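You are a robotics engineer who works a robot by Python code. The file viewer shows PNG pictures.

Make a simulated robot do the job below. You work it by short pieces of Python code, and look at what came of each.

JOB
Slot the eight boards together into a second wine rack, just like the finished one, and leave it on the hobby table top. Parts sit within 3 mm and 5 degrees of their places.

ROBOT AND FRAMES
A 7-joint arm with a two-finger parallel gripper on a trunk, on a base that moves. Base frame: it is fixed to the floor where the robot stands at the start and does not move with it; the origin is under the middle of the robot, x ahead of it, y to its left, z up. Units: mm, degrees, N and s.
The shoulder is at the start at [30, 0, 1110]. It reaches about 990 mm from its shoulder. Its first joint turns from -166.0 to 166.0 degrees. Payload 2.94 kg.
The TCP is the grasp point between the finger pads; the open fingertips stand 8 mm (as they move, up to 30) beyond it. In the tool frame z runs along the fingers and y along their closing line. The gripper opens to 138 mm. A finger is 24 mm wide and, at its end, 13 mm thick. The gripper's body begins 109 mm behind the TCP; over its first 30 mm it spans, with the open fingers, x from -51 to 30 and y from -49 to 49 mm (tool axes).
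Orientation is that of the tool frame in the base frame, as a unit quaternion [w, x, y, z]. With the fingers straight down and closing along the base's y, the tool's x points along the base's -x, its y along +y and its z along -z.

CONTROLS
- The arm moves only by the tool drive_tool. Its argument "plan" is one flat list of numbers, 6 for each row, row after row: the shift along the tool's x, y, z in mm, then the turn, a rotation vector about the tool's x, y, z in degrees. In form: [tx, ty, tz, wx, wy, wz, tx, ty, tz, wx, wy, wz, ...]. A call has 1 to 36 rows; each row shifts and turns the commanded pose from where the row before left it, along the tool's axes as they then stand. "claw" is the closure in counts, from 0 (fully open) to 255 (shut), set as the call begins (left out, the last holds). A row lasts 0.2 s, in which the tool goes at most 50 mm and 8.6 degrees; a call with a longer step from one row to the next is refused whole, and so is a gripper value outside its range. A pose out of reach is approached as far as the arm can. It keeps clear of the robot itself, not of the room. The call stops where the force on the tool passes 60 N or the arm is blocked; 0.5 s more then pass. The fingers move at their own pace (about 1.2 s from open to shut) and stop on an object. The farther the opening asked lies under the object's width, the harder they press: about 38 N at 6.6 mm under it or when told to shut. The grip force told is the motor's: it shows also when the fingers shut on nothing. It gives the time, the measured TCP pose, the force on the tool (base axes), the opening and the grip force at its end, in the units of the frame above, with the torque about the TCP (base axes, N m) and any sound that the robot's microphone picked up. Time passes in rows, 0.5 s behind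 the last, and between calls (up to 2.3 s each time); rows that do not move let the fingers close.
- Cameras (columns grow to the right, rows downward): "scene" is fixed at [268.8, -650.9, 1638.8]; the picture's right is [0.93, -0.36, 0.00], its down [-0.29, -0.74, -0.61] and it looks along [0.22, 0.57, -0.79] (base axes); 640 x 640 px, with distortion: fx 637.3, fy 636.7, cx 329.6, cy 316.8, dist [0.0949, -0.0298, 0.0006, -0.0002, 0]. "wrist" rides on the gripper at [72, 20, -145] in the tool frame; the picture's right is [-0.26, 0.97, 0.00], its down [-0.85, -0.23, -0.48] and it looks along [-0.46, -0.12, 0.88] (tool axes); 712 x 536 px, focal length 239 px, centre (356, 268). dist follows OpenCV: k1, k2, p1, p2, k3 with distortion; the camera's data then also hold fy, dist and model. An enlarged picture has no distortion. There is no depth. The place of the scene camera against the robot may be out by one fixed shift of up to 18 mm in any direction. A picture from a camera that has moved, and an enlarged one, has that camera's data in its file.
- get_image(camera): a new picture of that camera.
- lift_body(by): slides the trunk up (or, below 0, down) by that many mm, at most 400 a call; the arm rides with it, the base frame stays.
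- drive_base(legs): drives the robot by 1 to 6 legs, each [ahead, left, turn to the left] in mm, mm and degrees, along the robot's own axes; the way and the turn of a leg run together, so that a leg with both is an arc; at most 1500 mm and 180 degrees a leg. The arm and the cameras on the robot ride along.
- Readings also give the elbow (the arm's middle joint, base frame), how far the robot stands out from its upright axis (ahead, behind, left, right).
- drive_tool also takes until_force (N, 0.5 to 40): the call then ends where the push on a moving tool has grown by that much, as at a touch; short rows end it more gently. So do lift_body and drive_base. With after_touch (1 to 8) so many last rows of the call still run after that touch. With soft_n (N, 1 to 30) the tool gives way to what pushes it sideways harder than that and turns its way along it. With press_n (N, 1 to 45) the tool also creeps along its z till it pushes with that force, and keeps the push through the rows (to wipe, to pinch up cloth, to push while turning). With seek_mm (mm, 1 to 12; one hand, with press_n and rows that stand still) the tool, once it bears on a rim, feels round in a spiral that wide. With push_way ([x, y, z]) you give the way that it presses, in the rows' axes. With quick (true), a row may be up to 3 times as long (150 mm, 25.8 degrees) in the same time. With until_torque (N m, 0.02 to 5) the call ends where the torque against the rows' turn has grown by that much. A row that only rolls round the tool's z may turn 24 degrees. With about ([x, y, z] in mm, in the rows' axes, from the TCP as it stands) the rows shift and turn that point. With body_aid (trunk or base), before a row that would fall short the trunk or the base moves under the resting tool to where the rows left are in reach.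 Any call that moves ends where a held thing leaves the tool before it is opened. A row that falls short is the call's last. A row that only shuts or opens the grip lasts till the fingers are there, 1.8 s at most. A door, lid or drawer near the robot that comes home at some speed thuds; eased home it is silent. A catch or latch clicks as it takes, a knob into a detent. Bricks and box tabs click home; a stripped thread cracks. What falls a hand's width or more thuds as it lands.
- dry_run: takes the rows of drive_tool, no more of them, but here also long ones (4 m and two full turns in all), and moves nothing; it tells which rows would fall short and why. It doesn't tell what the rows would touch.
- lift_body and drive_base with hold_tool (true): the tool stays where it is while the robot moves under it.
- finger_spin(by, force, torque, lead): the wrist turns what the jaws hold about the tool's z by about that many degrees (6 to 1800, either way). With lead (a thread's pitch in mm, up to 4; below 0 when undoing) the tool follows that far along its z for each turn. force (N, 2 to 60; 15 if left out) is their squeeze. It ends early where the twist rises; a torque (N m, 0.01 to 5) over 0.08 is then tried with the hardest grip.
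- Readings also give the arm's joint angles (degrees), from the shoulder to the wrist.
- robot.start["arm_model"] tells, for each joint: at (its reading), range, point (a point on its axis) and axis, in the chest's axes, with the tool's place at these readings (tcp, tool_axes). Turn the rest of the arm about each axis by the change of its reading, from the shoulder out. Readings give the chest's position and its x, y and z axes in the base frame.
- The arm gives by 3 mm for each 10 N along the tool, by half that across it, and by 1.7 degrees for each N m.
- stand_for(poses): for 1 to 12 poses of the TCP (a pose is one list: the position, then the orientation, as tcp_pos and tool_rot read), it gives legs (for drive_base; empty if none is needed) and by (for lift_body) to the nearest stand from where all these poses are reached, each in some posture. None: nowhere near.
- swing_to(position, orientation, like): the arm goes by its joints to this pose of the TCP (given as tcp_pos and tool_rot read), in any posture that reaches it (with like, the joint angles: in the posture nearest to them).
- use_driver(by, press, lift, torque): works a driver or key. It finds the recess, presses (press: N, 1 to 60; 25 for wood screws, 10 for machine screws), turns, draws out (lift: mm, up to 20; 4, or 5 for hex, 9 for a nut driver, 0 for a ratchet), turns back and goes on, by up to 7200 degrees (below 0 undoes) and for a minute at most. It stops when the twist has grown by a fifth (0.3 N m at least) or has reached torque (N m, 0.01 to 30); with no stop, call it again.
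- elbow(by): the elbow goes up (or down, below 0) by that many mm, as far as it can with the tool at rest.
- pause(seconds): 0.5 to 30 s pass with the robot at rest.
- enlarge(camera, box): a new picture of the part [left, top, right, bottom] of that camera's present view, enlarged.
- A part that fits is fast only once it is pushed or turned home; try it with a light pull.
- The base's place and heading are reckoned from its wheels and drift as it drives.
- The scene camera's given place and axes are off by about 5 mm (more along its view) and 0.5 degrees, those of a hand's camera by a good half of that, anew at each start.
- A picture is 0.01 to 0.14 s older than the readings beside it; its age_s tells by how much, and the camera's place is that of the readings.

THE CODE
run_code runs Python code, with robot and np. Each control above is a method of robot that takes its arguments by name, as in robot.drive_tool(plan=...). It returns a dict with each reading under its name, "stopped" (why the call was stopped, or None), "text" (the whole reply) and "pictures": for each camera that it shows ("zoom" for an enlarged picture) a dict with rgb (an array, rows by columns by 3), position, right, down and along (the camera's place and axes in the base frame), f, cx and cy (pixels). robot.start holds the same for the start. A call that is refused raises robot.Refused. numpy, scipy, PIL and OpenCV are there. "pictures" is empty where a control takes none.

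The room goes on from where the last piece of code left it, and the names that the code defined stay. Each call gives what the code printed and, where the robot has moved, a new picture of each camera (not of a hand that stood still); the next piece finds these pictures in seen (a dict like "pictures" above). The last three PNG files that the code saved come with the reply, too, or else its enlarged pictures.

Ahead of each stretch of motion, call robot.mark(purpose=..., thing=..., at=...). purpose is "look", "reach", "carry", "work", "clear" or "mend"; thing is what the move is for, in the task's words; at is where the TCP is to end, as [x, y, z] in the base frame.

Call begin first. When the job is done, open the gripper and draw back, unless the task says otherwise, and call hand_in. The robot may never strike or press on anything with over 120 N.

Request:
begin()

```text
The code runs in /workdir/runs/start0.
t: 0.0
tcp_pos: [253.3, -381.9, 1012.8]
tool_rot: [0.0, -0.001, 1.0, -0.001]
wrist_force: [0.3, 0.3, 0.4]
wrist_torque: [0.0, -0.03, 0.0]
opening: 137.9
finger_force: 0.0
joint angles: [47.2, 16.2, -14.6, 107.4, 4.8, 57.0, -63.9]
elbow: [113.8, -103.3, 1445.2]
trunk travel left (down, up): [-330.0, 123.0]
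robot x, y, heading: [0.6, -3.9, -0.2]
stands out: [304.0, 283.0, 283.0, 475.0]
chest position: [0.8, -0.9, 1110.7]
chest axes: [[1.0, 0.0, 0.0], [0.0, 1.0, 0.0], [0.0, 0.0, 1.0]]
at 0 s; pictures: scene, wrist
```

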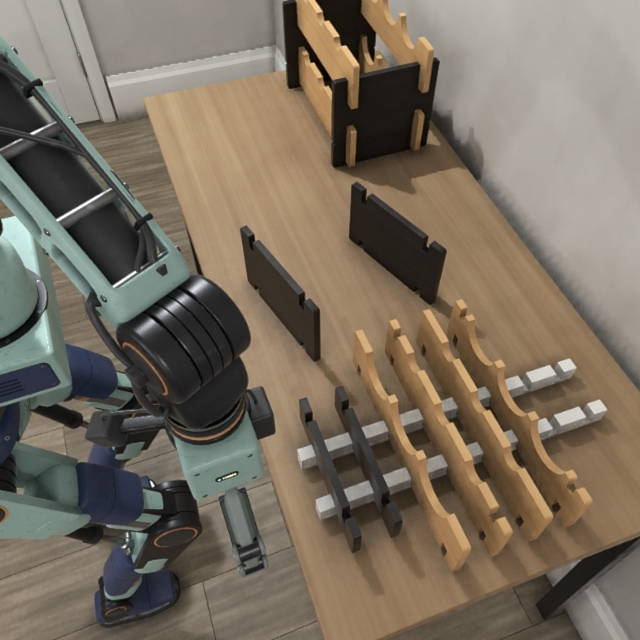

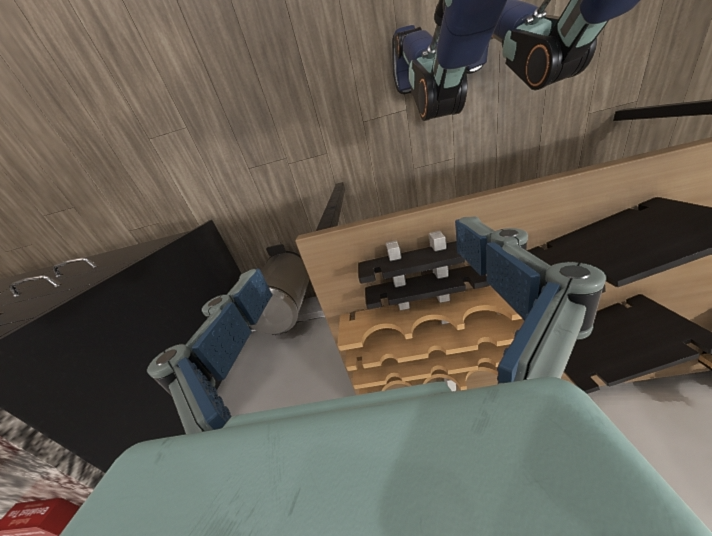

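```python
import numpy as np, json
from PIL import Image
print(robot.start.keys())
print(robot.start['text'])
print(robot.start['arm_model'])
for k,v in robot.start['pictures'].items():
    print(k,{a:b for a,b in v.items() if a!='rgb'})
r=robot.enlarge(camera='scene',box=[260,0,460,200])
print(r['text']); print({a:b for a,b in r['pictures']['zoom'].items() if a!='rgb'}, r['pictures']['zoom']['rgb'].shape)
z1=r['pictures']['zoom']
z2=robot.enlarge(camera='scene',box=[220,150,470,400])['pictures']['zoom']
z3=robot.enlarge(camera='scene',box=[280,270,620,610])['pictures']['zoom']
```

```text
dict_keys(['stopped', 'text', 't', 'tcp_pos', 'tool_rot', 'wrist_force', 'wrist_torque', 'opening', 'finger_force', 'joint angles', 'elbow', 'trunk travel left (down, up)', 'robot x, y, heading', 'stands out', 'chest position', 'chest axes', 'pictures', 'arm_model'])
t: 0.0
tcp_pos: [253.3, -381.9, 1012.8]
tool_rot: [0.0, -0.001, 1.0, -0.001]
wrist_force: [0.3, 0.3, 0.4]
wrist_torque: [0.0, -0.03, 0.0]
opening: 137.9
finger_force: 0.0
joint angles: [47.2, 16.2, -14.6, 107.4, 4.8, 57.0, -63.9]
elbow: [113.8, -103.3, 1445.2]
trunk travel left (down, up): [-330.0, 123.0]
robot x, y, heading: [0.6, -3.9, -0.2]
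stands out: [304.0, 283.0, 283.0, 475.0]
chest position: [0.8, -0.9, 1110.7]
chest axes: [[1.0, 0.0, 0.0], [0.0, 1.0, 0.0], [0.0, 0.0, 1.0]]
{'at': [47.23, 16.16, -14.61, 107.39, 4.79, 57.04, -63.89], 'range': [[-164.0, 164.0], [-84.0, 118.0], [-147.0, 147.0], [2.0, 147.0], [-164.0, 164.0], [-115.0, 115.0], [-172.0, 172.0]], 'point': [[30.0, 0.0, -140.0], [30.0, 0.0, 0.0], [50.4, -22.1, 103.7], [113.3, -102.7, 336.6], [165.4, -202.5, 304.2], [253.3, -381.8, 174.7], [253.2, -381.8, 104.7]], 'axis': [[0.0, 0.0, -1.0], [0.734, 0.6791, 0.0], [0.189, -0.2043, 0.9605], [0.8748, 0.4794, -0.0702], [0.3692, -0.7534, -0.5441], [0.8979, 0.4401, -0.0002], [-0.0001, -0.0001, -1.0]], 'slides': [False, False, False, False, False, False, False], 'tcp': [253.2, -381.9, -97.3], 'tool_axes': [[-1.0, 0.0, 0.0001], [0.0, 1.0, -0.0001], [-0.0001, -0.0001, -1.0]]}
scene {'position': array([ 268.8, -650.9, 1638.8]), 'right': array([ 0.9315, -0.3637,  0.    ]), 'down': array([-0.2891, -0.7403, -0.607 ]), 'along': array([ 0.2208,  0.5654, -0.7947]), 'f': 637.3, 'cx': 329.6, 'cy': 316.8, 'fy': 636.7, 'dist': array([ 0.0949, -0.0298,  0.0006, -0.0002,  0.    ]), 'model': 'radial', 'age_s': 0.032}
wrist {'position': array([ 179.7, -362.6, 1158.6]), 'right': array([0.2611, 0.9653, 0.    ]), 'down': array([ 0.8488, -0.2296,  0.4762]), 'along': array([ 0.4598, -0.1244, -0.8793]), 'f': 238.8, 'cx': 356.0, 'cy': 268.0, 'age_s': 0.043}
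3.22 times; it has an f, cx and cy of its own
{'position': array([ 268.8, -650.9, 1638.8]), 'right': array([ 0.9315, -0.3637,  0.    ]), 'down': array([-0.2891, -0.7403, -0.607 ]), 'along': array([ 0.2208,  0.5654, -0.7947]), 'f': 2051.4, 'cx': 222.9, 'cy': 1007.2, 'age_s': 0.032} (640, 640, 3)
at 0 s; pictures: 002_zoom.png, 003_zoom.png, 004_zoom.png
```

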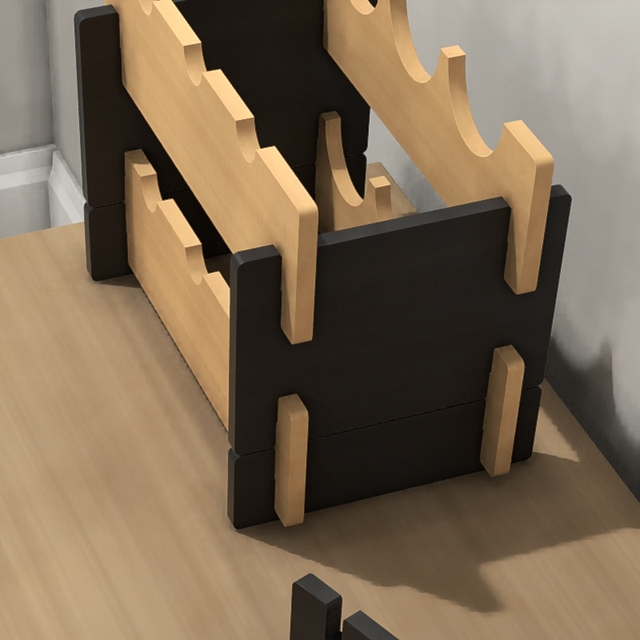

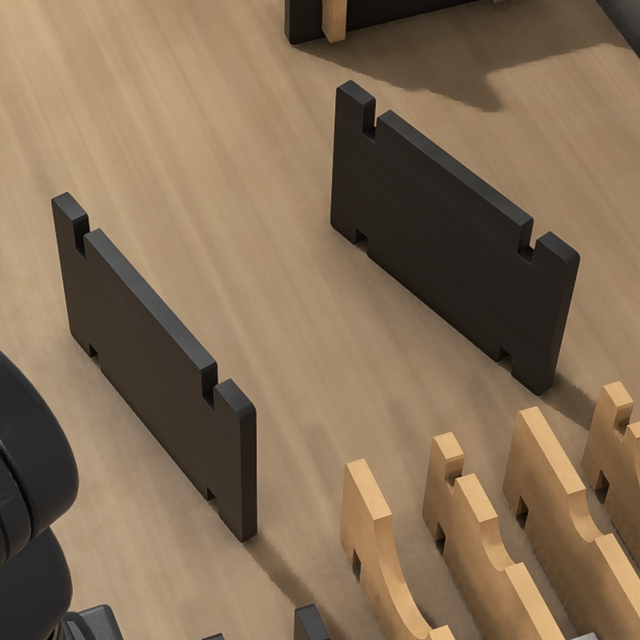

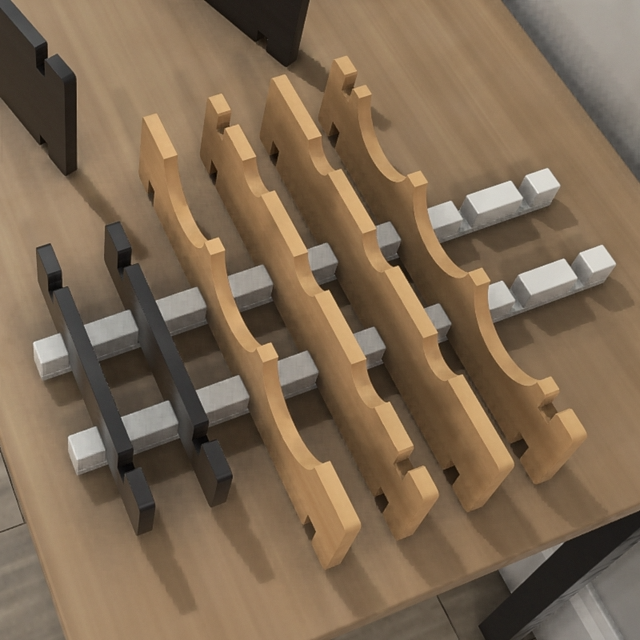

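```python
Z={}
def zoom(name,box,cam='scene'):
    p=robot.enlarge(camera=cam,box=box)['pictures']['zoom']; Z[name]=p
    return p
zoom('a',[320,50,450,180]); zoom('b',[275,0,405,130]); zoom('c',[285,375,425,515])
```

```text
at 0 s; pictures: 005_zoom.png, 006_zoom.png, 007_zoom.png
```

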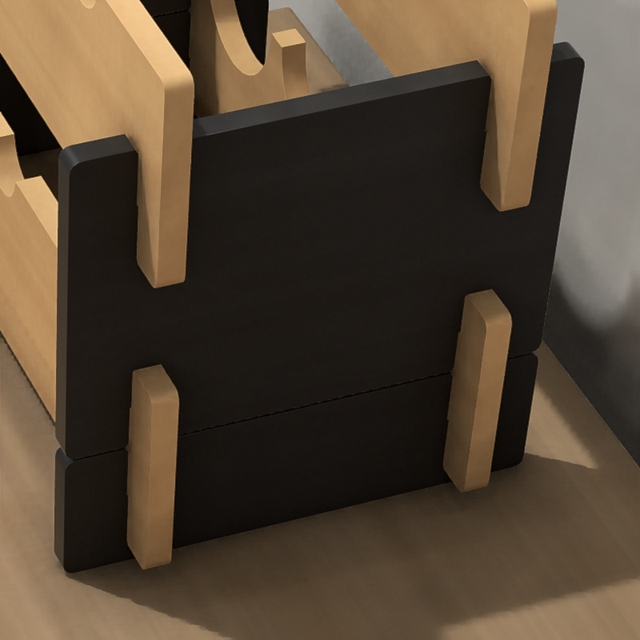

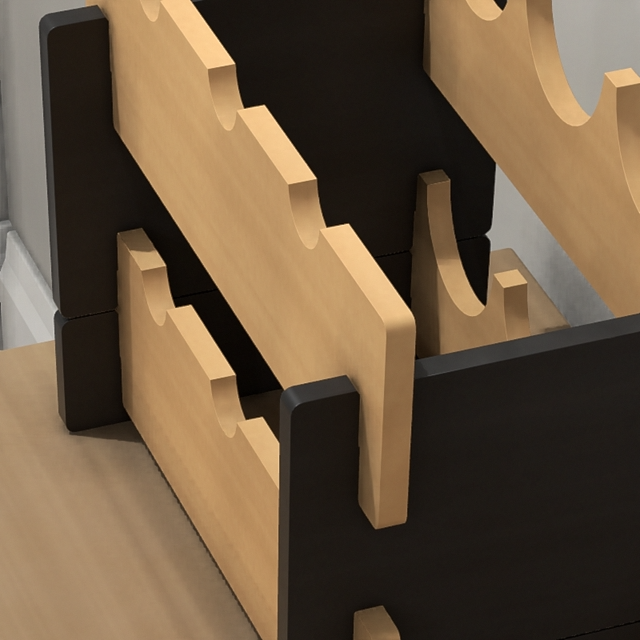

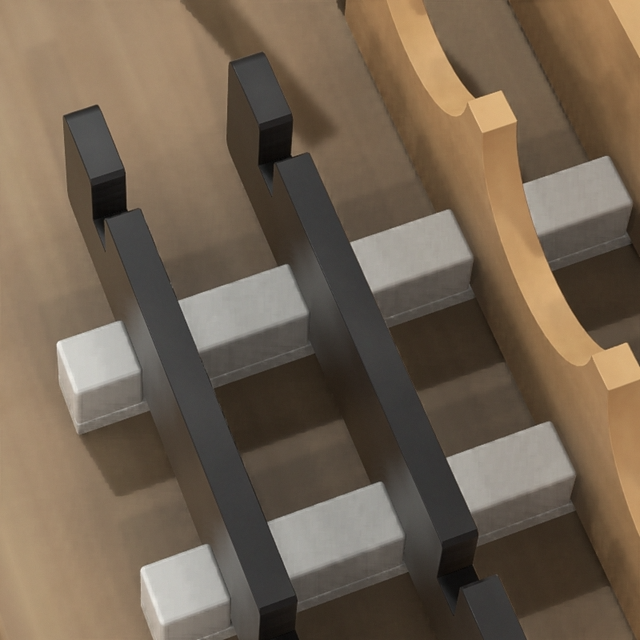

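```python
zoom('w1',[320,210,540,400],'wrist'); zoom('w2',[512,180,712,400],'wrist'); zoom('d',[410,430,600,590])
```

```text
at 0 s; pictures: 008_zoom.png, 009_zoom.png, 010_zoom.png
```

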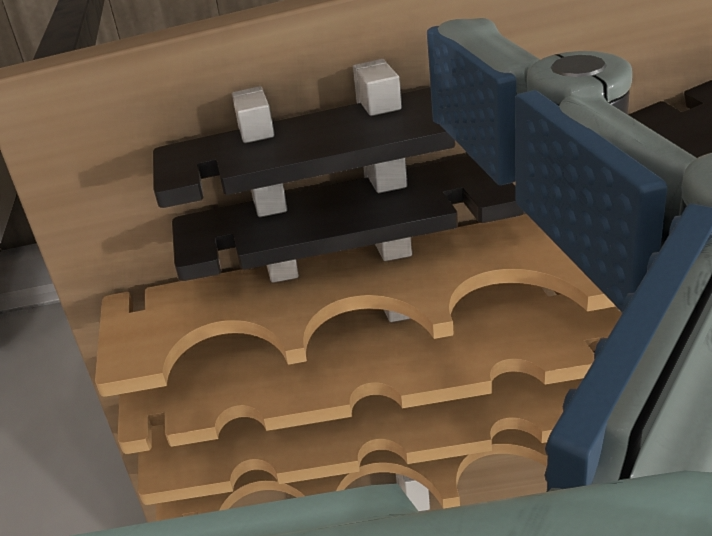

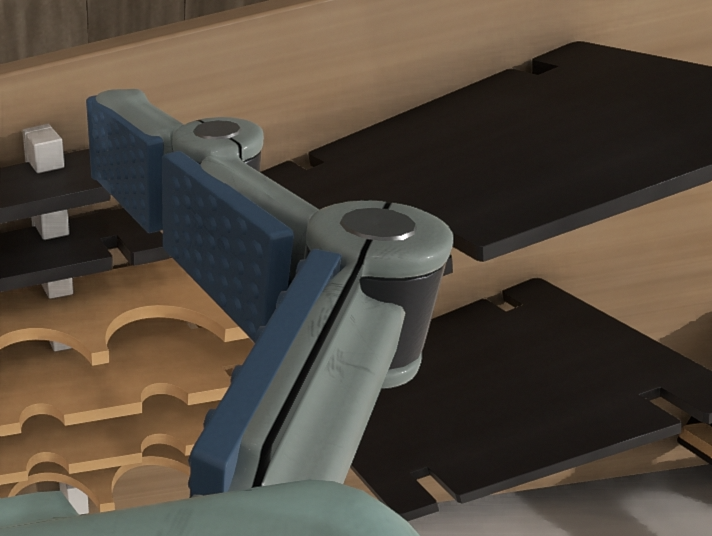

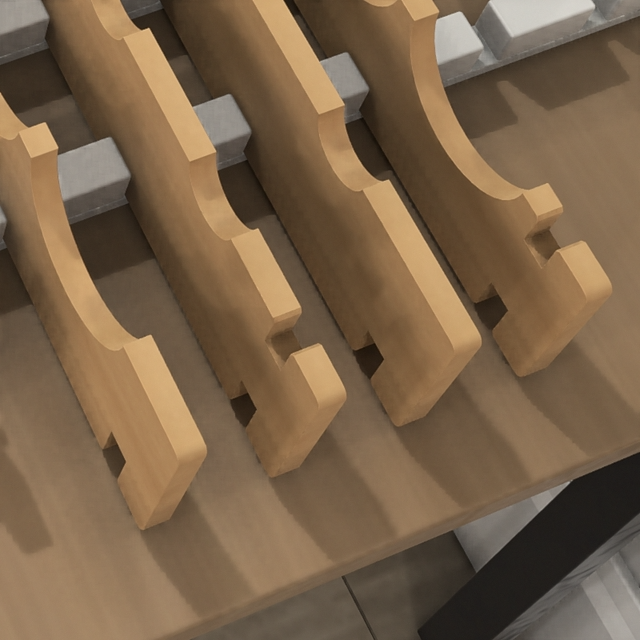

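```python
import cv2
from scipy.spatial.transform import Rotation as Rot
from scipy.optimize import least_squares
Z['z1']=z1;Z['z2']=z2;Z['z3']=z3
Z['s0']=robot.start['pictures']['scene'];Z['w0']=robot.start['pictures']['wrist']
def camR(p):
    M=np.array([p['right'],p['down'],p['along']],float)
    u,s,vt=np.linalg.svd(M); return u@vt
def ray(p,uv):
    if 'dist' in p and p['dist'] is not None:
        K=np.array([[p['f'],0,p['cx']],[0,p.get('fy',p['f']),p['cy']],[0,0,1]])
        xy=cv2.undistortPoints(np.array([[uv]],float),K,np.array(p['dist'],float))[0,0]
    else: xy=[(uv[0]-p['cx'])/p['f'],(uv[1]-p['cy'])/p['f']]
    d=camR(p).T@np.array([xy[0],xy[1],1.]); return np.array(p['position'],float),d/np.linalg.norm(d)
def proj(p,X):
    X=np.atleast_2d(np.array(X,float)); c=(X-p['position'])@camR(p).T
    x=c[:,0]/c[:,2];y=c[:,1]/c[:,2]
    if 'dist' in p and p['dist'] is not None:
        k1,k2,p1,p2,k3=p['dist'];r2=x*x+y*y;g=1+k1*r2+k2*r2**2+k3*r2**3
        x,y=x*g+2*p1*x*y+p2*(r2+2*x*x),y*g+p1*(r2+2*y*y)+2*p2*x*y
    return np.c_[x*p['f']+p['cx'],y*p.get('fy',p['f'])+p['cy']]
def onz(p,uv,z):
    o,d=ray(p,uv); return o+d*(z-o[2])/d[2]
def tri(*obs):
    A=np.zeros((3,3));b=np.zeros(3);rs=[ray(p,uv) for p,uv in obs]
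    for o,d in rs:
        P=np.eye(3)-np.outer(d,d);A+=P;b+=P@o
    X=np.linalg.solve(A,b)
    return X,[np.linalg.norm(np.cross(X-o,d)) for o,d in rs]
np.set_printoptions(precision=2,suppress=True)
for a,b in [((493,112),(443,330)),((617,367),(296,356)),((97,358),(383,101)),((183,583),(257,128))]:
    print(tri((Z['c'],a),(Z['w1'],b)))
# bottom corners of tall boards
print(tri((Z['z2'],(70,330)),(Z['w2'],(580,40))))
print(tri((Z['z2'],(331,226)),(Z['w2'],(538,277))))
print(tri((Z['d'],(142,530)),(Z['w1'],(103,295))))
```

```text
(array([ 523.22, -252.64,  828.07]), [np.float64(4.6337255363172005), np.float64(4.633725536316965)])
(array([ 518.59, -347.71,  831.75]), [np.float64(5.688193364749735), np.float64(5.688193364749834)])
(array([ 384.65, -257.61,  764.49]), [np.float64(5.304456840074198), np.float64(5.30445684007408)])
(array([ 381.83, -338.8 ,  768.05]), [np.float64(5.907074340254643), np.float64(5.9070743402546)])
(array([413.56, 148.73, 711.39]), [np.float64(1.502398726772489), np.float64(1.5023987267726089)])
(array([629.64, 162.54, 726.85]), [np.float64(2.2817138315925845), np.float64(2.2817138315926764)])
(array([ 507.09, -479.98,  745.08]), [np.float64(8.35943665559464), np.float64(8.359436655594777)])
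at 0 s; pictures: none, as the robot has not moved
```

```python
zt=735
def onplane(p,uv,P0,n):
    o,d=ray(p,uv); return o+d*np.dot(np.array(P0)-o,n)/np.dot(d,n)
def vplane(A,B):
    u=(B-A);u[2]=0;u/=np.linalg.norm(u);return u,np.array([u[1],-u[0],0])
# model rack near end face
A=onz(Z['a'],(66,574),zt);B=onz(Z['a'],(523,464),zt);u,n=vplane(A,B);print(A,B,np.linalg.norm(B-A),u)
for uv in [(66,461),(540,350),(71,168),(586,56),(136,151),(192,139),(490,77),(550,64),(128,448),(180,436),(452,373),(508,358),(132,370),(127,548),(137,260),(481,188),(465,294),(445,470)]:
    X=onplane(Z['a'],uv,A,n);print(uv,np.dot(X-A,u).round(1),(X[2]-zt).round(1))
print('tall1');A=onz(Z['z2'],(70,333),zt);B=onz(Z['z2'],(243,545),zt);u,n=vplane(A,B);print(A,B,np.linalg.norm(B-A),u)
for uv in [(51,196),(73,221),(84,235),(202,371),(216,387),(242,415),(76,247),(89,345)]:
    X=onplane(Z['z2'],uv,A,n);print(uv,np.dot(X-A,u).round(1),(X[2]-zt).round(1))
print('tall2');A=onz(Z['z2'],(331,226),zt);B=onz(Z['z2'],(540,396),zt);u,n=vplane(A,B);print(A,B,np.linalg.norm(B-A),u)
print('table',[onz(Z['s0'],uv,zt) for uv in [(145,97),(325,639),(640,535),(378,639),(640,390),(432,125)]])
print('rails near end',[onz(Z['d'],uv,zt+3) for uv in [(142,532),(272,480),(397,428),(520,379)]])
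print('model far', onz(Z['b'],(68,433),zt))
```

```text
[674.84 366.44 735.  ] [895.35 362.08 735.  ] 220.55260315400986 [ 1.   -0.02  0.  ]
(66, 461) -0.3 60.4
(540, 350) 220.7 60.7
(71, 168) 1.1 198.5
(586, 56) 222.1 199.8
(136, 151) 28.1 199.9
(192, 139) 51.5 200.0
(490, 77) 179.7 199.5
(550, 64) 206.2 199.6
(128, 448) 27.8 59.6
(180, 436) 51.5 59.6
(452, 373) 178.7 59.4
(508, 358) 205.4 60.4
(132, 370) 28.7 98.7
(127, 548) 28.5 6.3
(137, 260) 29.7 150.8
(481, 188) 181.8 149.2
(465, 294) 180.3 98.8
(445, 470) 181.1 7.2
tall1
[408.4  127.27 735.  ] [461.05 -90.35 735.  ] 223.89943401934255 [ 0.24 -0.97  0.  ]
(51, 196) 4.0 141.6
(73, 221) 32.4 142.1
(84, 235) 46.0 140.7
(202, 371) 184.6 141.3
(216, 387) 199.8 141.5
(242, 415) 227.5 143.5
(76, 247) 31.3 116.9
(89, 345) 29.6 15.2
tall2
[626.06 158.07 735.  ] [699.87 -49.23 735.  ] 220.04383799956014 [ 0.34 -0.94  0.  ]
table [array([351.25, 762.12, 735.  ]), array([ 327.53, -484.58,  735.  ]), array([ 781.66, -517.91,  735.  ]), array([ 390.12, -508.86,  735.  ]), array([ 931.4 , -327.67,  735.  ]), array([939.27, 421.88, 735.  ])]
rails near end [array([ 514.96, -473.09,  738.  ]), array([ 573.42, -474.13,  738.  ]), array([ 631.65, -474.45,  738.  ]), array([ 690.09, -475.54,  738.  ])]
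model far [679.96 673.78 735.  ]
at 0 s; pictures: none, as the robot has not moved
```

```python
import time
def mosaic(cam,box,zf=6):
    W,H=(640,640) if cam=='scene' else (712,536)
    tw,th=W/zf,H/zf
    nx=max(1,int(np.ceil((box[2]-box[0]-tw)/(tw*0.9)))+1);ny=max(1,int(np.ceil((box[3]-box[1]-th)/(th*0.9)))+1)
    tiles=[]
    for y in np.linspace(box[1],max(box[1],box[3]-th),ny):
        for x in np.linspace(box[0],max(box[0],box[2]-tw),nx):
            tiles.append(robot.enlarge(camera=cam,box=[int(round(x)),int(round(y)),min(W,int(round(x+tw))),min(H,int(round(y+th)))])['pictures']['zoom'])
    f=float(np.median([t['f'] for t in tiles]))
    x0=min(-t['cx']/t['f'] for t in tiles);x1=max((t['rgb'].shape[1]-t['cx'])/t['f'] for t in tiles)
    y0=min(-t['cy']/t['f'] for t in tiles);y1=max((t['rgb'].shape[0]-t['cy'])/t['f'] for t in tiles)
    w=int((x1-x0)*f);h=int((y1-y0)*f);cx=-x0*f;cy=-y0*f
    acc=np.zeros((h,w,3),np.float32);ws=np.zeros((h,w),np.float32)
    for t in tiles:
        s=f/t['f'];M=np.array([[s,0,cx-s*t['cx']],[0,s,cy-s*t['cy']]])
        hh,ww=t['rgb'].shape[:2]
        wt=np.minimum.outer(np.minimum(np.arange(hh),np.arange(hh)[::-1]),np.minimum(np.arange(ww),np.arange(ww)[::-1])).astype(np.float32)
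        wt=np.clip(wt-1,0,30)
        wm=cv2.warpAffine(wt,M,(w,h));acc+=cv2.warpAffine(t['rgb'],M,(w,h)).astype(np.float32)*wm[...,None];ws+=wm
    p={k:tiles[0][k] for k in ['position','right','down','along']}
    p.update(f=f,cx=cx,cy=cy,rgb=(acc/np.maximum(ws,1e-6)[...,None]).astype(np.uint8))
    return p
t0=time.time()
S0=mosaic('scene',[225,0,625,590],5)
print(time.time()-t0,S0['rgb'].shape,S0['f'],S0['cx'],S0['cy'])
def gam(im,g): return (255*(im/255.)**g).astype(np.uint8)
def crop(p,box,s=1,g=1,name=None):
    x0,y0,x1,y1=box
    M=np.array([[s,0,-s*x0],[0,s,-s*y0]],float)
    im=cv2.warpAffine(p['rgb'],M,(int((x1-x0)*s),int((y1-y0)*s)),flags=cv2.INTER_CUBIC if s>=1 else cv2.INTER_LINEAR)
    q=dict(p);q.update(rgb=gam(im,g),f=p['f']*s,cx=(p['cx']-x0)*s,cy=(p['cy']-y0)*s)
    if 'fy' in p:q['fy']=p['fy']*s
    if name: Image.fromarray(q['rgb']).save(name)
    return q
def around(p,X,r,s=1,g=1,name=None):
    u,v=proj(p,X)[0];return crop(p,[u-r,v-r,u+r,v+r],s,g,name)
c1=around(S0,[665,55,805],350,1.5,0.6,'c1.png')
c2=around(S0,[430,-380,770],200,2.5,0.6,'c2.png')
c3=around(S0,[640,-450,790],300,1.7,0.8,'c3.png')
```

```text
18.521799564361572 (2933, 1994, 3) 3209.2 525.7897550111358 1573.0707374704637
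at 0 s; pictures: c1.png, c2.png, c3.png
```

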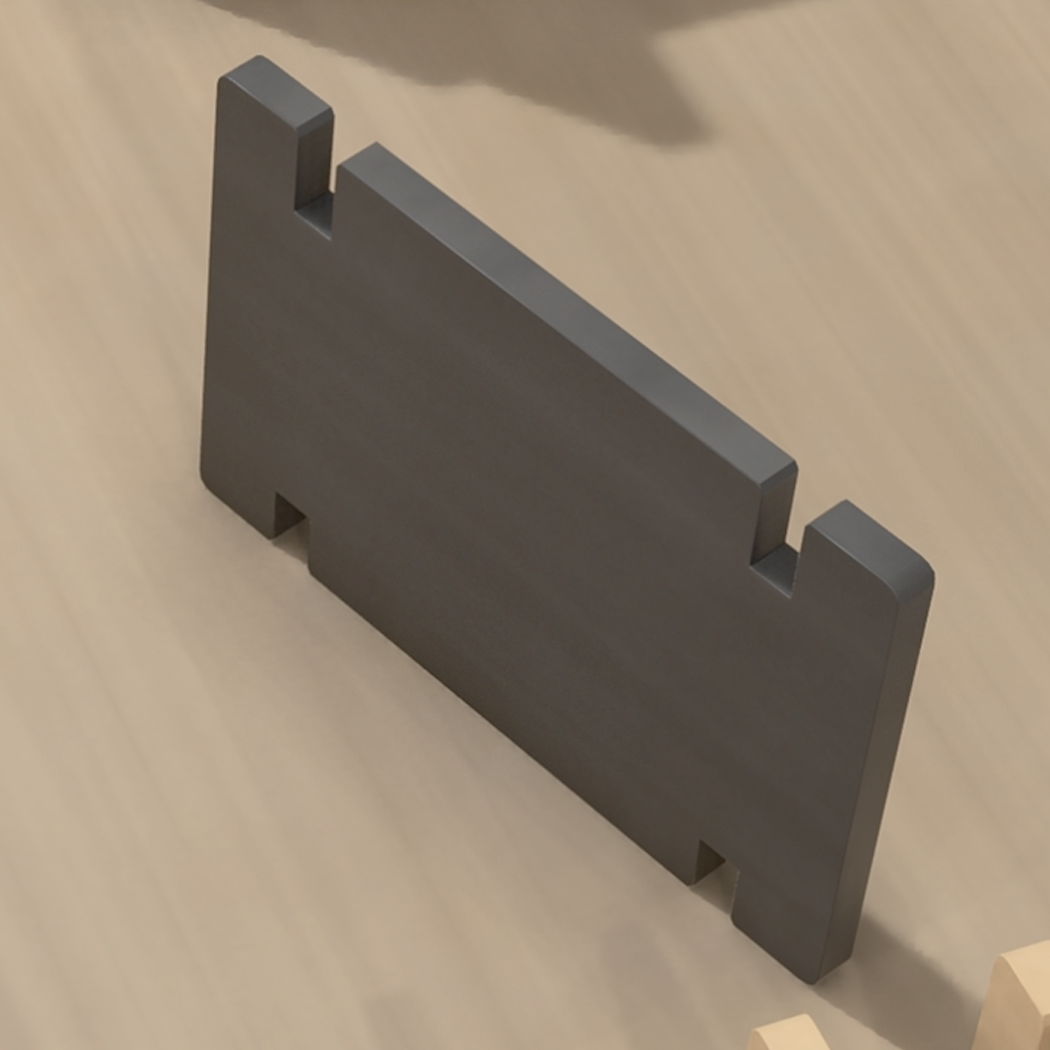

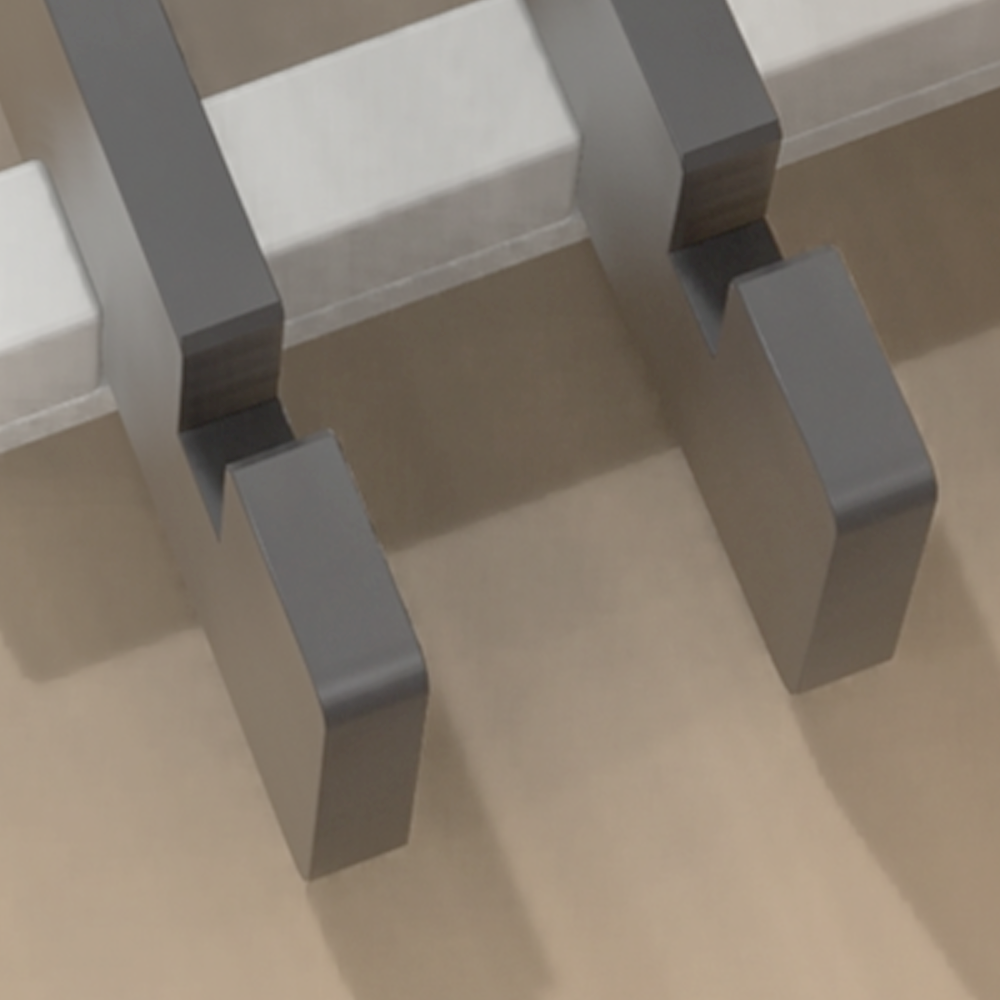

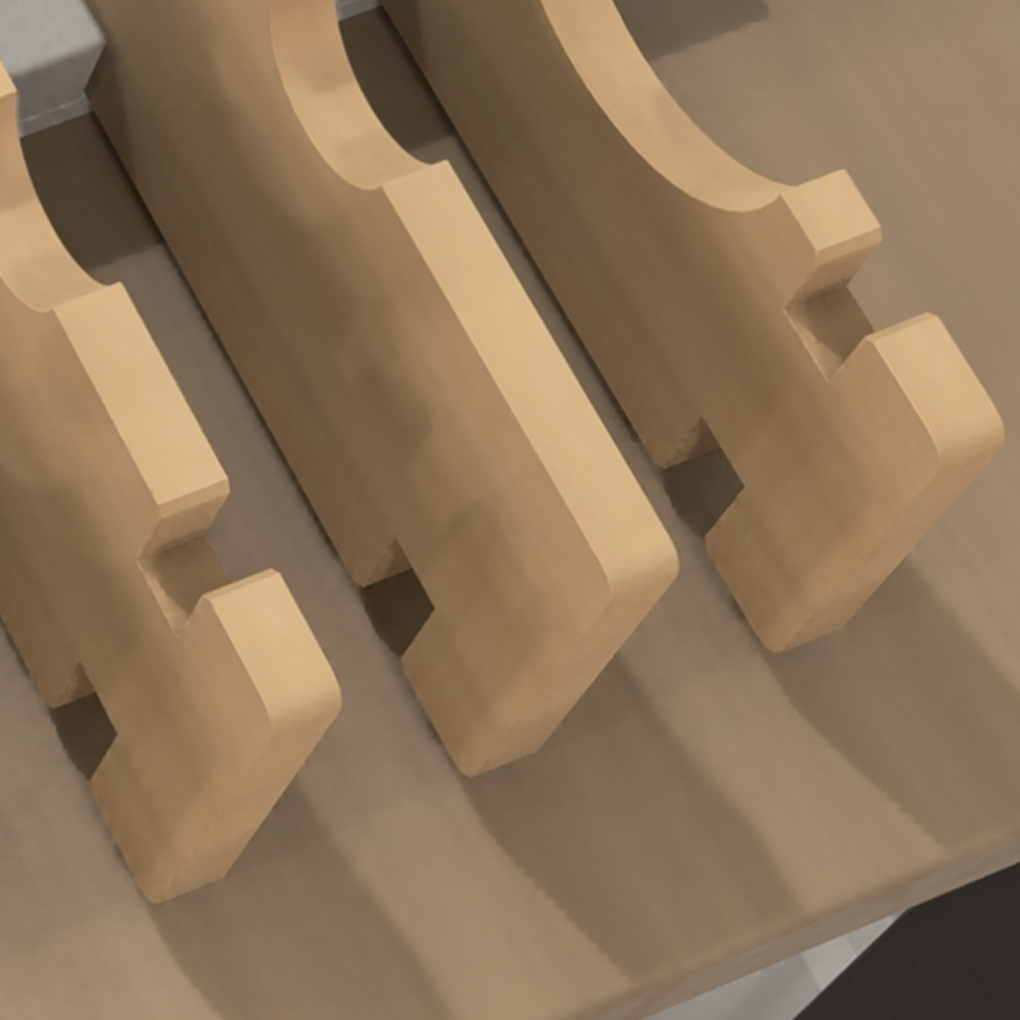

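```python
def rectify(p,O,u,v,ur,vr,s=3,g=1,grid=10):
    uu,vv=np.meshgrid(np.arange(ur[0],ur[1],1/s),np.arange(vr[1],vr[0],-1/s))
    X=np.array(O)+uu.reshape(-1,1)*np.array(u)+vv.reshape(-1,1)*np.array(v)
    m=proj(p,X).reshape(uu.shape+(2,)).astype(np.float32)
    im=gam(cv2.remap(p['rgb'],m[...,0],m[...,1],cv2.INTER_LINEAR),g)
    if grid:
        for a in range(int(np.ceil(ur[0]/grid))*grid,int(ur[1]),grid):
            x=int(round((a-ur[0])*s));cv2.line(im,(x,0),(x,8 if a%(5*grid) else 16),(255,0,0),1)
            if a%(5*grid)==0:cv2.putText(im,str(a),(x+2,26),0,0.4,(255,0,0))
        for a in range(int(np.ceil(vr[0]/grid))*grid,int(vr[1]),grid):
            y=int(round((vr[1]-a)*s));cv2.line(im,(0,y),(8 if a%(5*grid) else 16,y),(255,0,0),1)
            if a%(5*grid)==0:cv2.putText(im,str(a),(18,y+4),0,0.4,(255,0,0))
    return im
ims=[]
u=np.array([0.017,1,0]);u/=np.linalg.norm(u)
for O in [[514.96,-473.09,738],[573.42,-474.13,738],[690.09,-475.54,738]]:
    ims.append(rectify(S0,O,u,[0,0,1],(-20,390),(-10,110),3))
Image.fromarray(np.vstack(ims)).save('r1.png')
A=onz(c1,(201,484),zt);B=onz(c1,(815,990),zt);u,n=vplane(A,B);print(A,B,np.linalg.norm(B-A),u)
i1=rectify(S0,A,u,[0,0,1],(-15,240),(-10,160),4,0.6)
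A=onz(c2,(309,884),738);print(A,onz(c2,(795,697),738))
i2=rectify(S0,A,[0.017,1,0],[0,0,1],(-15,240),(-10,80),4,0.6)
Image.fromarray(np.vstack([i1,i2])).save('r2.png')
```

```text
[625.77 158.38 735.  ] [698.65 -50.62 735.  ] 221.34489873652524 [ 0.33 -0.94  0.  ]
[ 399.27 -401.75  738.  ] [ 457.84 -402.53  738.  ]
at 0 s; pictures: r1.png, r2.png
```

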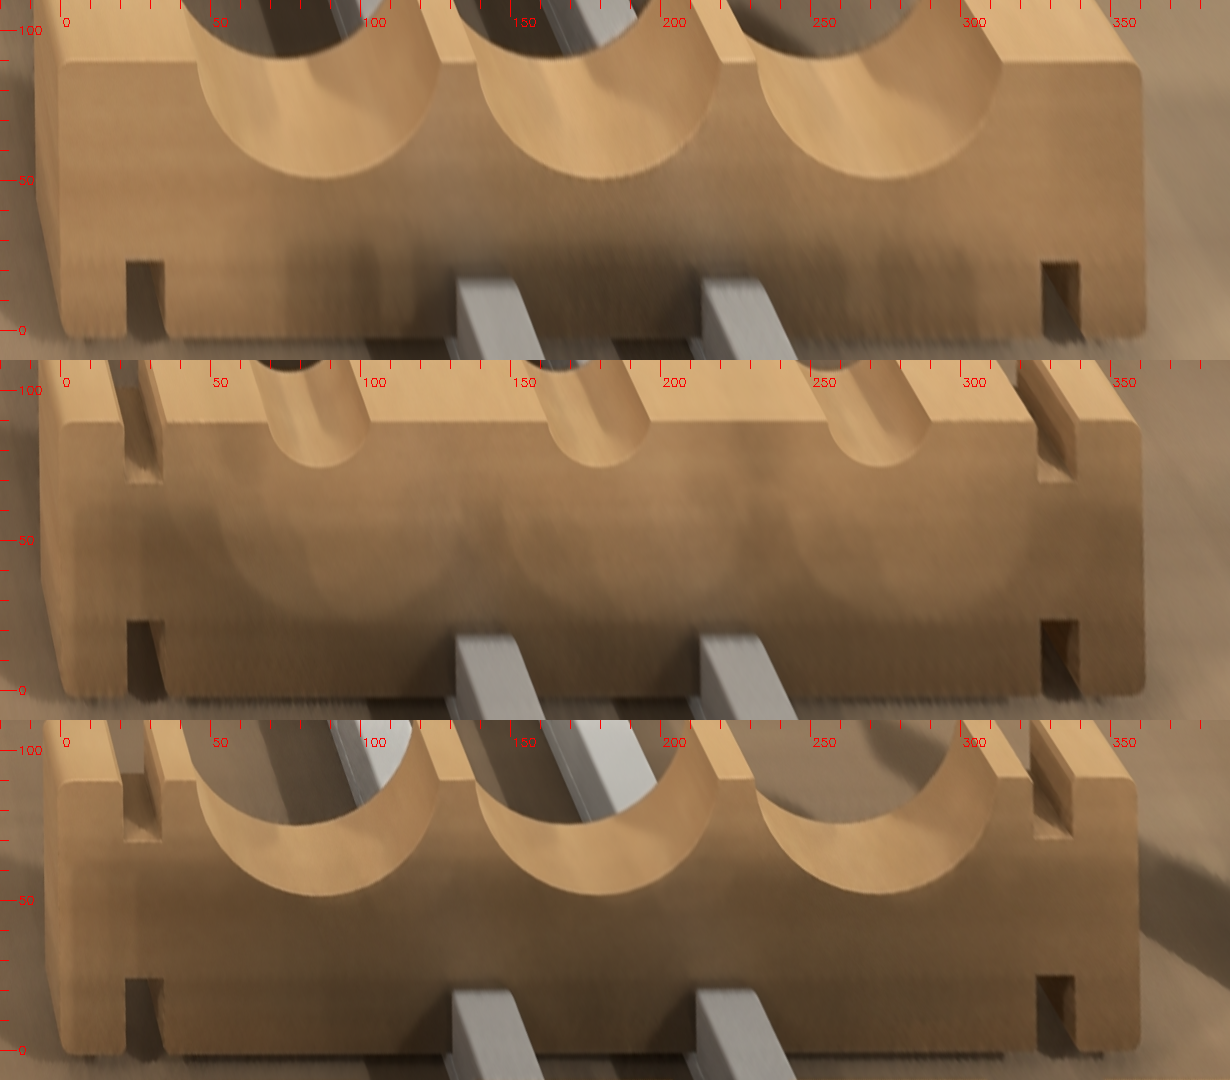

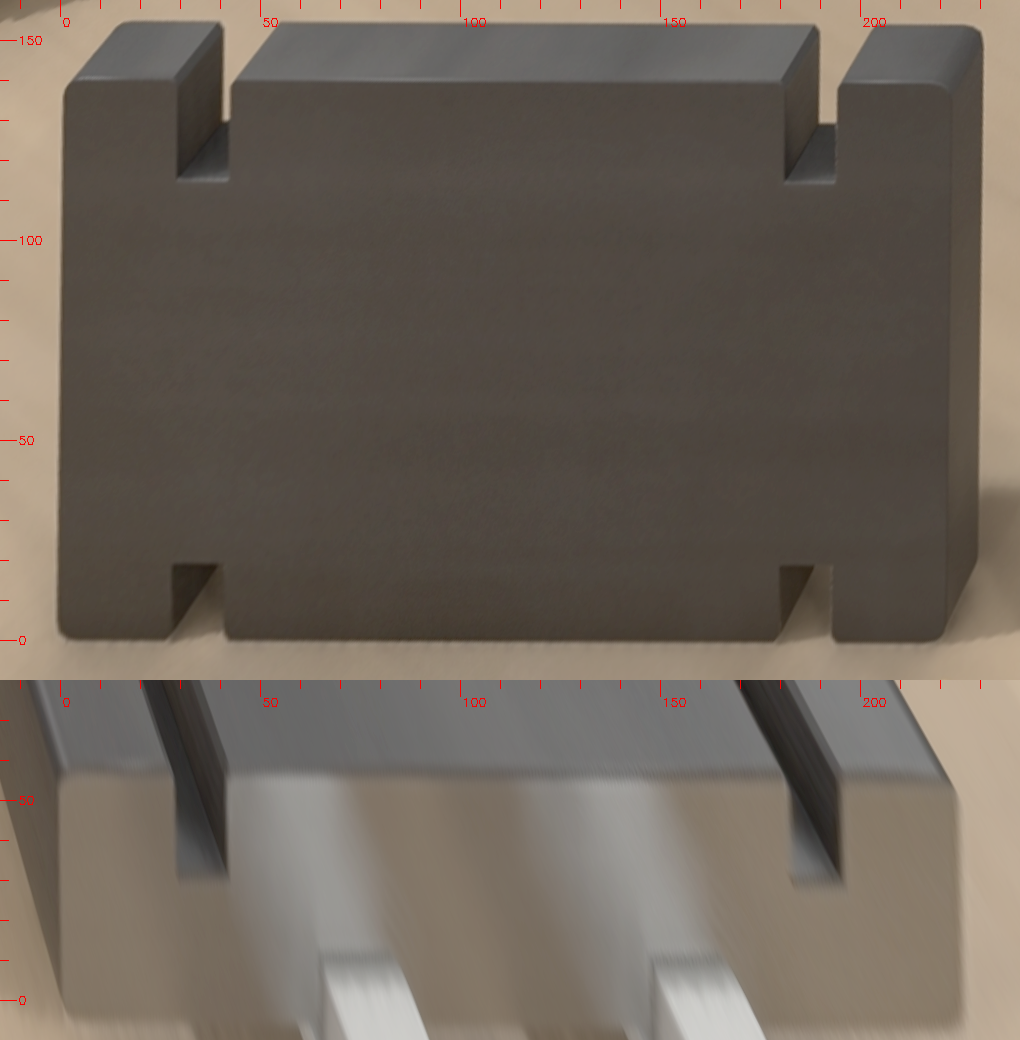

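```python
src=r'''
import numpy as np, cv2
from scipy.spatial.transform import Rotation as Rot
from scipy.optimize import least_squares
from scipy import ndimage as ndi
SH=dict(T=12.,SW=13.,CH=1.2,RC=4.,W=221.,A=76.,HF=60.,DF=26.,HT=140.,DTT=25.,DTB=19.5,L=360.,B=152.,HR=92.,DRB=26.,DRT=20.,P=93.,RB=41.,CB=2.,RS=17.,CS=2.)
def profile(kind,s):
    # returns vertices (ccw), flags for a sharp cross edge
    V=[];F=[]
    def add(x,z,f=0):V.append((x,z));F.append(f)
    rail=kind[0]=='r'
    L=s['L'] if rail else s['W'];H=s['HR'] if rail else (s['HF'] if kind=='foot' else s['HT'])
    a=s['B'] if rail else s['A'];w=s['SW']/2;c=s['CH'];r=s['RC']
    db={'foot':0,'tall':s['DTB']}.get(kind,s['DRB'])
    dt={'foot':s['DF'],'tall':s['DTT']}.get(kind,s['DRT'] if kind[-1]=='L' else 0)
    def corner(cx,cz,a0):
        for k in range(4):t=np.radians(a0+30*k);add(cx+r*np.cos(t),cz+r*np.sin(t))
    corner(-L/2+r,r,180)
    if db:
        for x in(-a,a):
            add(x-w-c,0,0);add(x-w,c,0);add(x-w,db,1);add(x+w,db,1);add(x+w,c,0);add(x+w+c,0,0)
    corner(L/2-r,r,270);corner(L/2-r,H-r,0)
    def ts(x):
        add(x+w+c,H,1);add(x+w,H-c,0);add(x+w,H-dt,1);add(x-w,H-dt,1);add(x-w,H-c,0);add(x-w-c,H,1)
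    if dt:ts(a)
    if rail:
        R,C=(s['RB'],s['CB']) if kind[1]=='B' else (s['RS'],s['CS'])
        t0=np.arcsin(C/R);n=24 if kind[1]=='B' else 14
        for x in(s['P'],0,-s['P']):
            for k,t in enumerate(np.linspace(t0,np.pi-t0,n+1)):add(x+R*np.cos(t),H+C-R*np.sin(t),k in(0,n))
    if dt:ts(-a)
    corner(-L/2+r,H-r,90)
    return np.array(V),np.array(F,bool)
def edges(kind,s):
    V,F=profile(kind,s);n=len(V);h=s['T']/2
    P0=np.c_[V[:,0],np.full(n,-h),V[:,1]];P1=np.c_[V[:,0],np.full(n,h),V[:,1]]
    return np.vstack([P0,P1,P0[F]]),np.vstack([np.roll(P0,-1,0),np.roll(P1,-1,0),P1[F]])
def samples(kind,s,step=3.):
    A,B=edges(kind,s);l=np.linalg.norm(B-A,axis=1);I=[];Tt=[]
    for i,li in enumerate(l):
        if li<1.9:continue
        k=max(1,int(round(li/step)));I+=[i]*k;Tt+=list((np.arange(k)+.5)/k)
    return np.array(I),np.array(Tt)
_mc={}
def pmask(kind,s):
    key=(kind,tuple(np.round(list(s.values()),2)))
    if key not in _mc:
        V,_=profile(kind,s);m=np.zeros((160*5,400*5),np.uint8)
        cv2.fillPoly(m,[np.round(np.c_[(V[:,0]+200)*5,(V[:,1]+5)*5]*16).astype(np.int32)],1,shift=4)
        _mc[key]=(cv2.distanceTransform(m,cv2.DIST_L2,3)-cv2.distanceTransform(1-m,cv2.DIST_L2,3))/5
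        if len(_mc)>24:_mc.pop(next(iter(_mc)))
    return _mc[key]
def Tm(pos,rv=(0,0,0)):
    M=np.eye(4);M[:3,:3]=Rot.from_rotvec(np.radians(rv)).as_matrix();M[:3,3]=pos;return M
def xf(M,X):return np.asarray(X,float)@M[:3,:3].T+M[:3,3]
inv=np.linalg.inv
def hidden(X,cam,kind,M,s,m=0.3):
    Mi=inv(M);a=xf(Mi,X);b=xf(Mi,cam);d=b-a
    lo=np.array([-195,-s['T']/2+m,-4]);hi=np.array([195,s['T']/2-m,150])
    d=np.where(abs(d)<1e-9,1e-9,d);t0=(lo-a)/d;t1=(hi-a)/d
    ta=np.maximum(np.minimum(t0,t1).max(1),0);tb=np.minimum(np.maximum(t0,t1).min(1),1)
    ok=tb>ta;out=np.zeros(len(X),bool)
    if ok.any():
        t=ta[ok,None]+(tb-ta)[ok,None]*np.linspace(0,1,40)**1.5
        Q=a[ok,None]+t[...,None]*d[ok,None];sd=pmask(kind,s)
        out[ok]=(sd[np.round((Q[...,2]+5)*5).astype(int),np.round((Q[...,0]+200)*5).astype(int)]>m).any(1)
    return out
def camM(p):
    M=np.eye(4);M[:3,:3]=camR(p).T;M[:3,3]=p['position'];return M
def withM(p,M):
    q=dict(p);q.update(position=M[:3,3].copy(),right=M[:3,0].copy(),down=M[:3,1].copy(),along=M[:3,2].copy());return q
def vis_samples(p,name,boards,s,step=3.):
    kind,M=boards[name];I,t=samples(kind,s,step);A,B=edges(kind,s)
    X=xf(M,A[I]+(B-A)[I]*t[:,None]);D=(B-A)[I]@M[:3,:3].T;D/=np.linalg.norm(D,axis=1)[:,None]
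    ok=((X-p['position'])@np.array(p['along']))>20
    for n2,(k2,M2) in boards.items():ok&=~hidden(X,p['position'],k2,M2,s,0.3 if n2==name else -0.8)
    uv=proj(p,X);h,w=p['rgb'].shape[:2];ok&=(uv[:,0]>3)&(uv[:,0]<w-4)&(uv[:,1]>3)&(uv[:,1]<h-4)
    if p.get('mask') is not None:
        ok[ok]&=~p['mask'][uv[ok,1].astype(int),uv[ok,0].astype(int)]
    return I[ok],t[ok],X[ok],D[ok],uv[ok]
def measure(p,name,boards,s,R=10,step=3.,thr=1.2,sel=None):
    I,t,X,D,uv=vis_samples(p,name,boards,s,step)
    if sel is not None and len(I):
        k=sel(xf(inv(boards[name][1]),X));I,t,X,D,uv=I[k],t[k],X[k],D[k],uv[k]
    if len(I)==0:return None
    tg=proj(p,X+D*.5)-uv;ln=np.linalg.norm(tg,axis=1);tg/=ln[:,None];nr=np.c_[-tg[:,1],tg[:,0]]
    if '_g' not in p or p['_g'].shape!=p['rgb'].shape:p['_g']=(255*(p['rgb']/255.)**0.7).astype(np.float32)
    o=np.arange(-R-4,R+4.01,0.5);q=np.arange(-3,3.1,1.)
    G=uv[:,None,None]+o[None,:,None,None]*nr[:,None,None]+q[None,None,:,None]*tg[:,None,None]
    G=G.reshape(len(uv),-1,2).astype(np.float32)
    v=cv2.remap(p['_g'],G[...,0],G[...,1],cv2.INTER_LINEAR,borderMode=cv2.BORDER_REPLICATE).reshape(len(uv),len(o),len(q),3).mean(2)
    g=np.sqrt((ndi.gaussian_filter1d(v,1.8,axis=1,order=1)**2).mean(2))*2
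    pk=(g>=np.roll(g,1,1))&(g>np.roll(g,-1,1))&(abs(o)<=R)[None]&(g>thr)
    sc=np.where(pk,np.sqrt(g)*np.exp(-.5*(o/(0.7*R))**2)[None],0);j=sc.argmax(1);n=np.arange(len(j));ok=(sc[n,j]>0)&(ln>0.15)
    j=np.clip(j,1,len(o)-2);a,b,c=g[n,j-1],g[n,j],g[n,j+1];off=o[j]+0.25*(a-c)/np.minimum(a-2*b+c,-1e-6)
    return dict(name=name,I=I[ok],t=t[ok],uv=(uv+off[:,None]*nr)[ok],nr=nr[ok],w=np.clip(b[ok]/5,0.3,1),off=off[ok],ntot=len(uv))
def resid(p,m,kind,M,s,E=None):
    A,B=E if E is not None else edges(kind,s);X=xf(M,A[m['I']]+(B-A)[m['I']]*m['t'][:,None])
    return ((proj(p,X)-m['uv'])*m['nr']).sum(1)*m['w']
def overlay(p,boards,s,names=None,name=None,step=1.5,r=0):
    im=np.ascontiguousarray(p['rgb'].copy());q=dict(p);q['mask']=None
    cols=[(255,0,0),(0,255,0),(0,255,255),(255,0,255),(255,255,0),(0,90,255),(255,255,255),(255,120,0)]
    for i,n in enumerate(names or boards):
        for u,v in vis_samples(q,n,boards,s,step)[4]:
            cv2.circle(im,(int(round(u*16)),int(round(v*16))),int(10+16*r),cols[i%8],-1,cv2.LINE_AA,4)
    if name:Image.fromarray(im).save(name)
    return im
def desc(M):
    e=Rot.from_matrix(M[:3,:3]).as_euler('ZYX',degrees=True)
    return 'pos %s yaw %.2f pitch(about thickness) %.2f lean %.2f'%(np.round(M[:3,3],2),*e)
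def gn(fun,x0,its=6,c=1.0,nprior=0):
    x=np.array(x0,float)
    for it in range(its):
        r=fun(x);J=np.stack([(fun(x+1e-3*e)-r)/1e-3 for e in np.eye(len(x))],1) if it%3==0 else J
        w=1/(1+(r/c)**2)
        if nprior:w[-nprior:]=1
        H=J.T@(J*w[:,None])+1e-6*np.eye(len(x));x=x-np.linalg.solve(H,J.T@(w*r))
    return x,fun(x),H
def fit_board(views,name,boards,s,Rs=(16,8,4,3),sig=(30,30,30,5,5,10),sel=None,verbose=True,thr=1.2):
    kind,M0=boards[name];x=np.zeros(6);b=dict(boards);sig=np.array(sig,float)
    for R in Rs:
        ms=[(p,measure(p,name,b,s,R,sel=sel,thr=thr)) for p in views];ms=[(p,m) for p,m in ms if m and len(m['I'])];E=edges(kind,s)
        f=lambda x:np.concatenate([resid(p,m,kind,M0@Tm(x[:3],x[3:]),s,E) for p,m in ms]+[3*x/sig])
        x,r,H=gn(f,x,9,max(0.7,R/4),6);b[name]=(kind,M0@Tm(x[:3],x[3:]))
    if verbose:print(name,desc(b[name][1]),'| d',x.round(2),'n',[(len(m['I']),m['ntot']) for p,m in ms],'med %.2f'%np.median(abs(r)),'sd',(3*np.sqrt(np.diag(inv(H)))).round(2))
    return b[name][1]
'''
open('lib.py','w').write(src);exec(src)
def bp(x,y,z,yaw):return Tm([x,y,z],[0,0,yaw])
B0={'T1':('tall',bp(440.5,19.9,735,103.6)),'T2':('tall',bp(667.9,55.9,735,109.2)),
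 'F1':('foot',bp(406.8,-291,738,89)),'F2':('foot',bp(465.3,-292,738,89)),
 'RBU':('rBU',bp(524,-293,736,89)),'RSL':('rSL',bp(582.4,-294,736,89)),'RSU':('rSU',bp(640.7,-294.7,736,89)),'RBL':('rBL',bp(699,-295.6,736.5,89))}
for n in B0:
    B0[n]=(B0[n][0],fit_board([S0],n,B0,SH,sig=(30,30,1,3,3,10)))
overlay(crop(S0,[300,1400,1994,2933],0.7,0.8),B0,SH,name='o1.png');
```

```text
T1 pos [440.3   19.26 734.91] yaw 103.75 pitch(about thickness) -0.48 lean 0.14 | d [-0.57  0.34 -0.09  0.15 -0.48  0.15] n [(439, 441)] med 0.26 sd [0.72 0.34 0.83 0.07 0.15 0.06]
T2 pos [667.67  56.11 734.76] yaw 109.48 pitch(about thickness) -0.58 lean -0.01 | d [ 0.28  0.15 -0.24 -0.01 -0.58  0.28] n [(447, 449)] med 0.20 sd [0.57 0.55 0.76 0.09 0.12 0.09]
F1 pos [ 406.2  -291.65  738.31] yaw 89.20 pitch(about thickness) -0.32 lean 0.26 | d [-0.66  0.59  0.31  0.27 -0.31  0.2 ] n [(328, 347)] med 0.35 sd [0.58 0.19 0.94 0.15 0.35 0.06]
F2 pos [ 464.73 -292.42  738.25] yaw 89.20 pitch(about thickness) -0.43 lean 0.34 | d [-0.43  0.56  0.25  0.34 -0.43  0.2 ] n [(324, 347)] med 0.38 sd [0.55 0.24 0.94 0.16 0.32 0.07]
RBU pos [ 523.91 -292.63  735.85] yaw 89.19 pitch(about thickness) -0.51 lean 0.04 | d [ 0.37  0.1  -0.15  0.04 -0.51  0.19] n [(588, 605)] med 0.21 sd [0.35 0.22 0.69 0.09 0.14 0.04]
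RSL pos [ 581.48 -294.34  736.13] yaw 89.07 pitch(about thickness) -0.23 lean 0.54 | d [-0.35  0.91  0.13  0.54 -0.23  0.07] n [(523, 565)] med 0.26 sd [0.36 0.27 0.67 0.09 0.13 0.05]
RSU pos [ 641.24 -294.4   735.47] yaw 89.21 pitch(about thickness) -0.60 lean -0.07 | d [ 0.31 -0.54 -0.53 -0.07 -0.6   0.21] n [(483, 518)] med 0.16 sd [0.34 0.3  0.68 0.08 0.13 0.06]
RBL pos [ 699.83 -295.38  735.56] yaw 89.12 pitch(about thickness) -0.42 lean -0.10 | d [ 0.23 -0.83 -0.94 -0.1  -0.42  0.12] n [(617, 654)] med 0.26 sd [0.34 0.33 0.66 0.1  0.11 0.06]
at 0 s; pictures: o1.png
```

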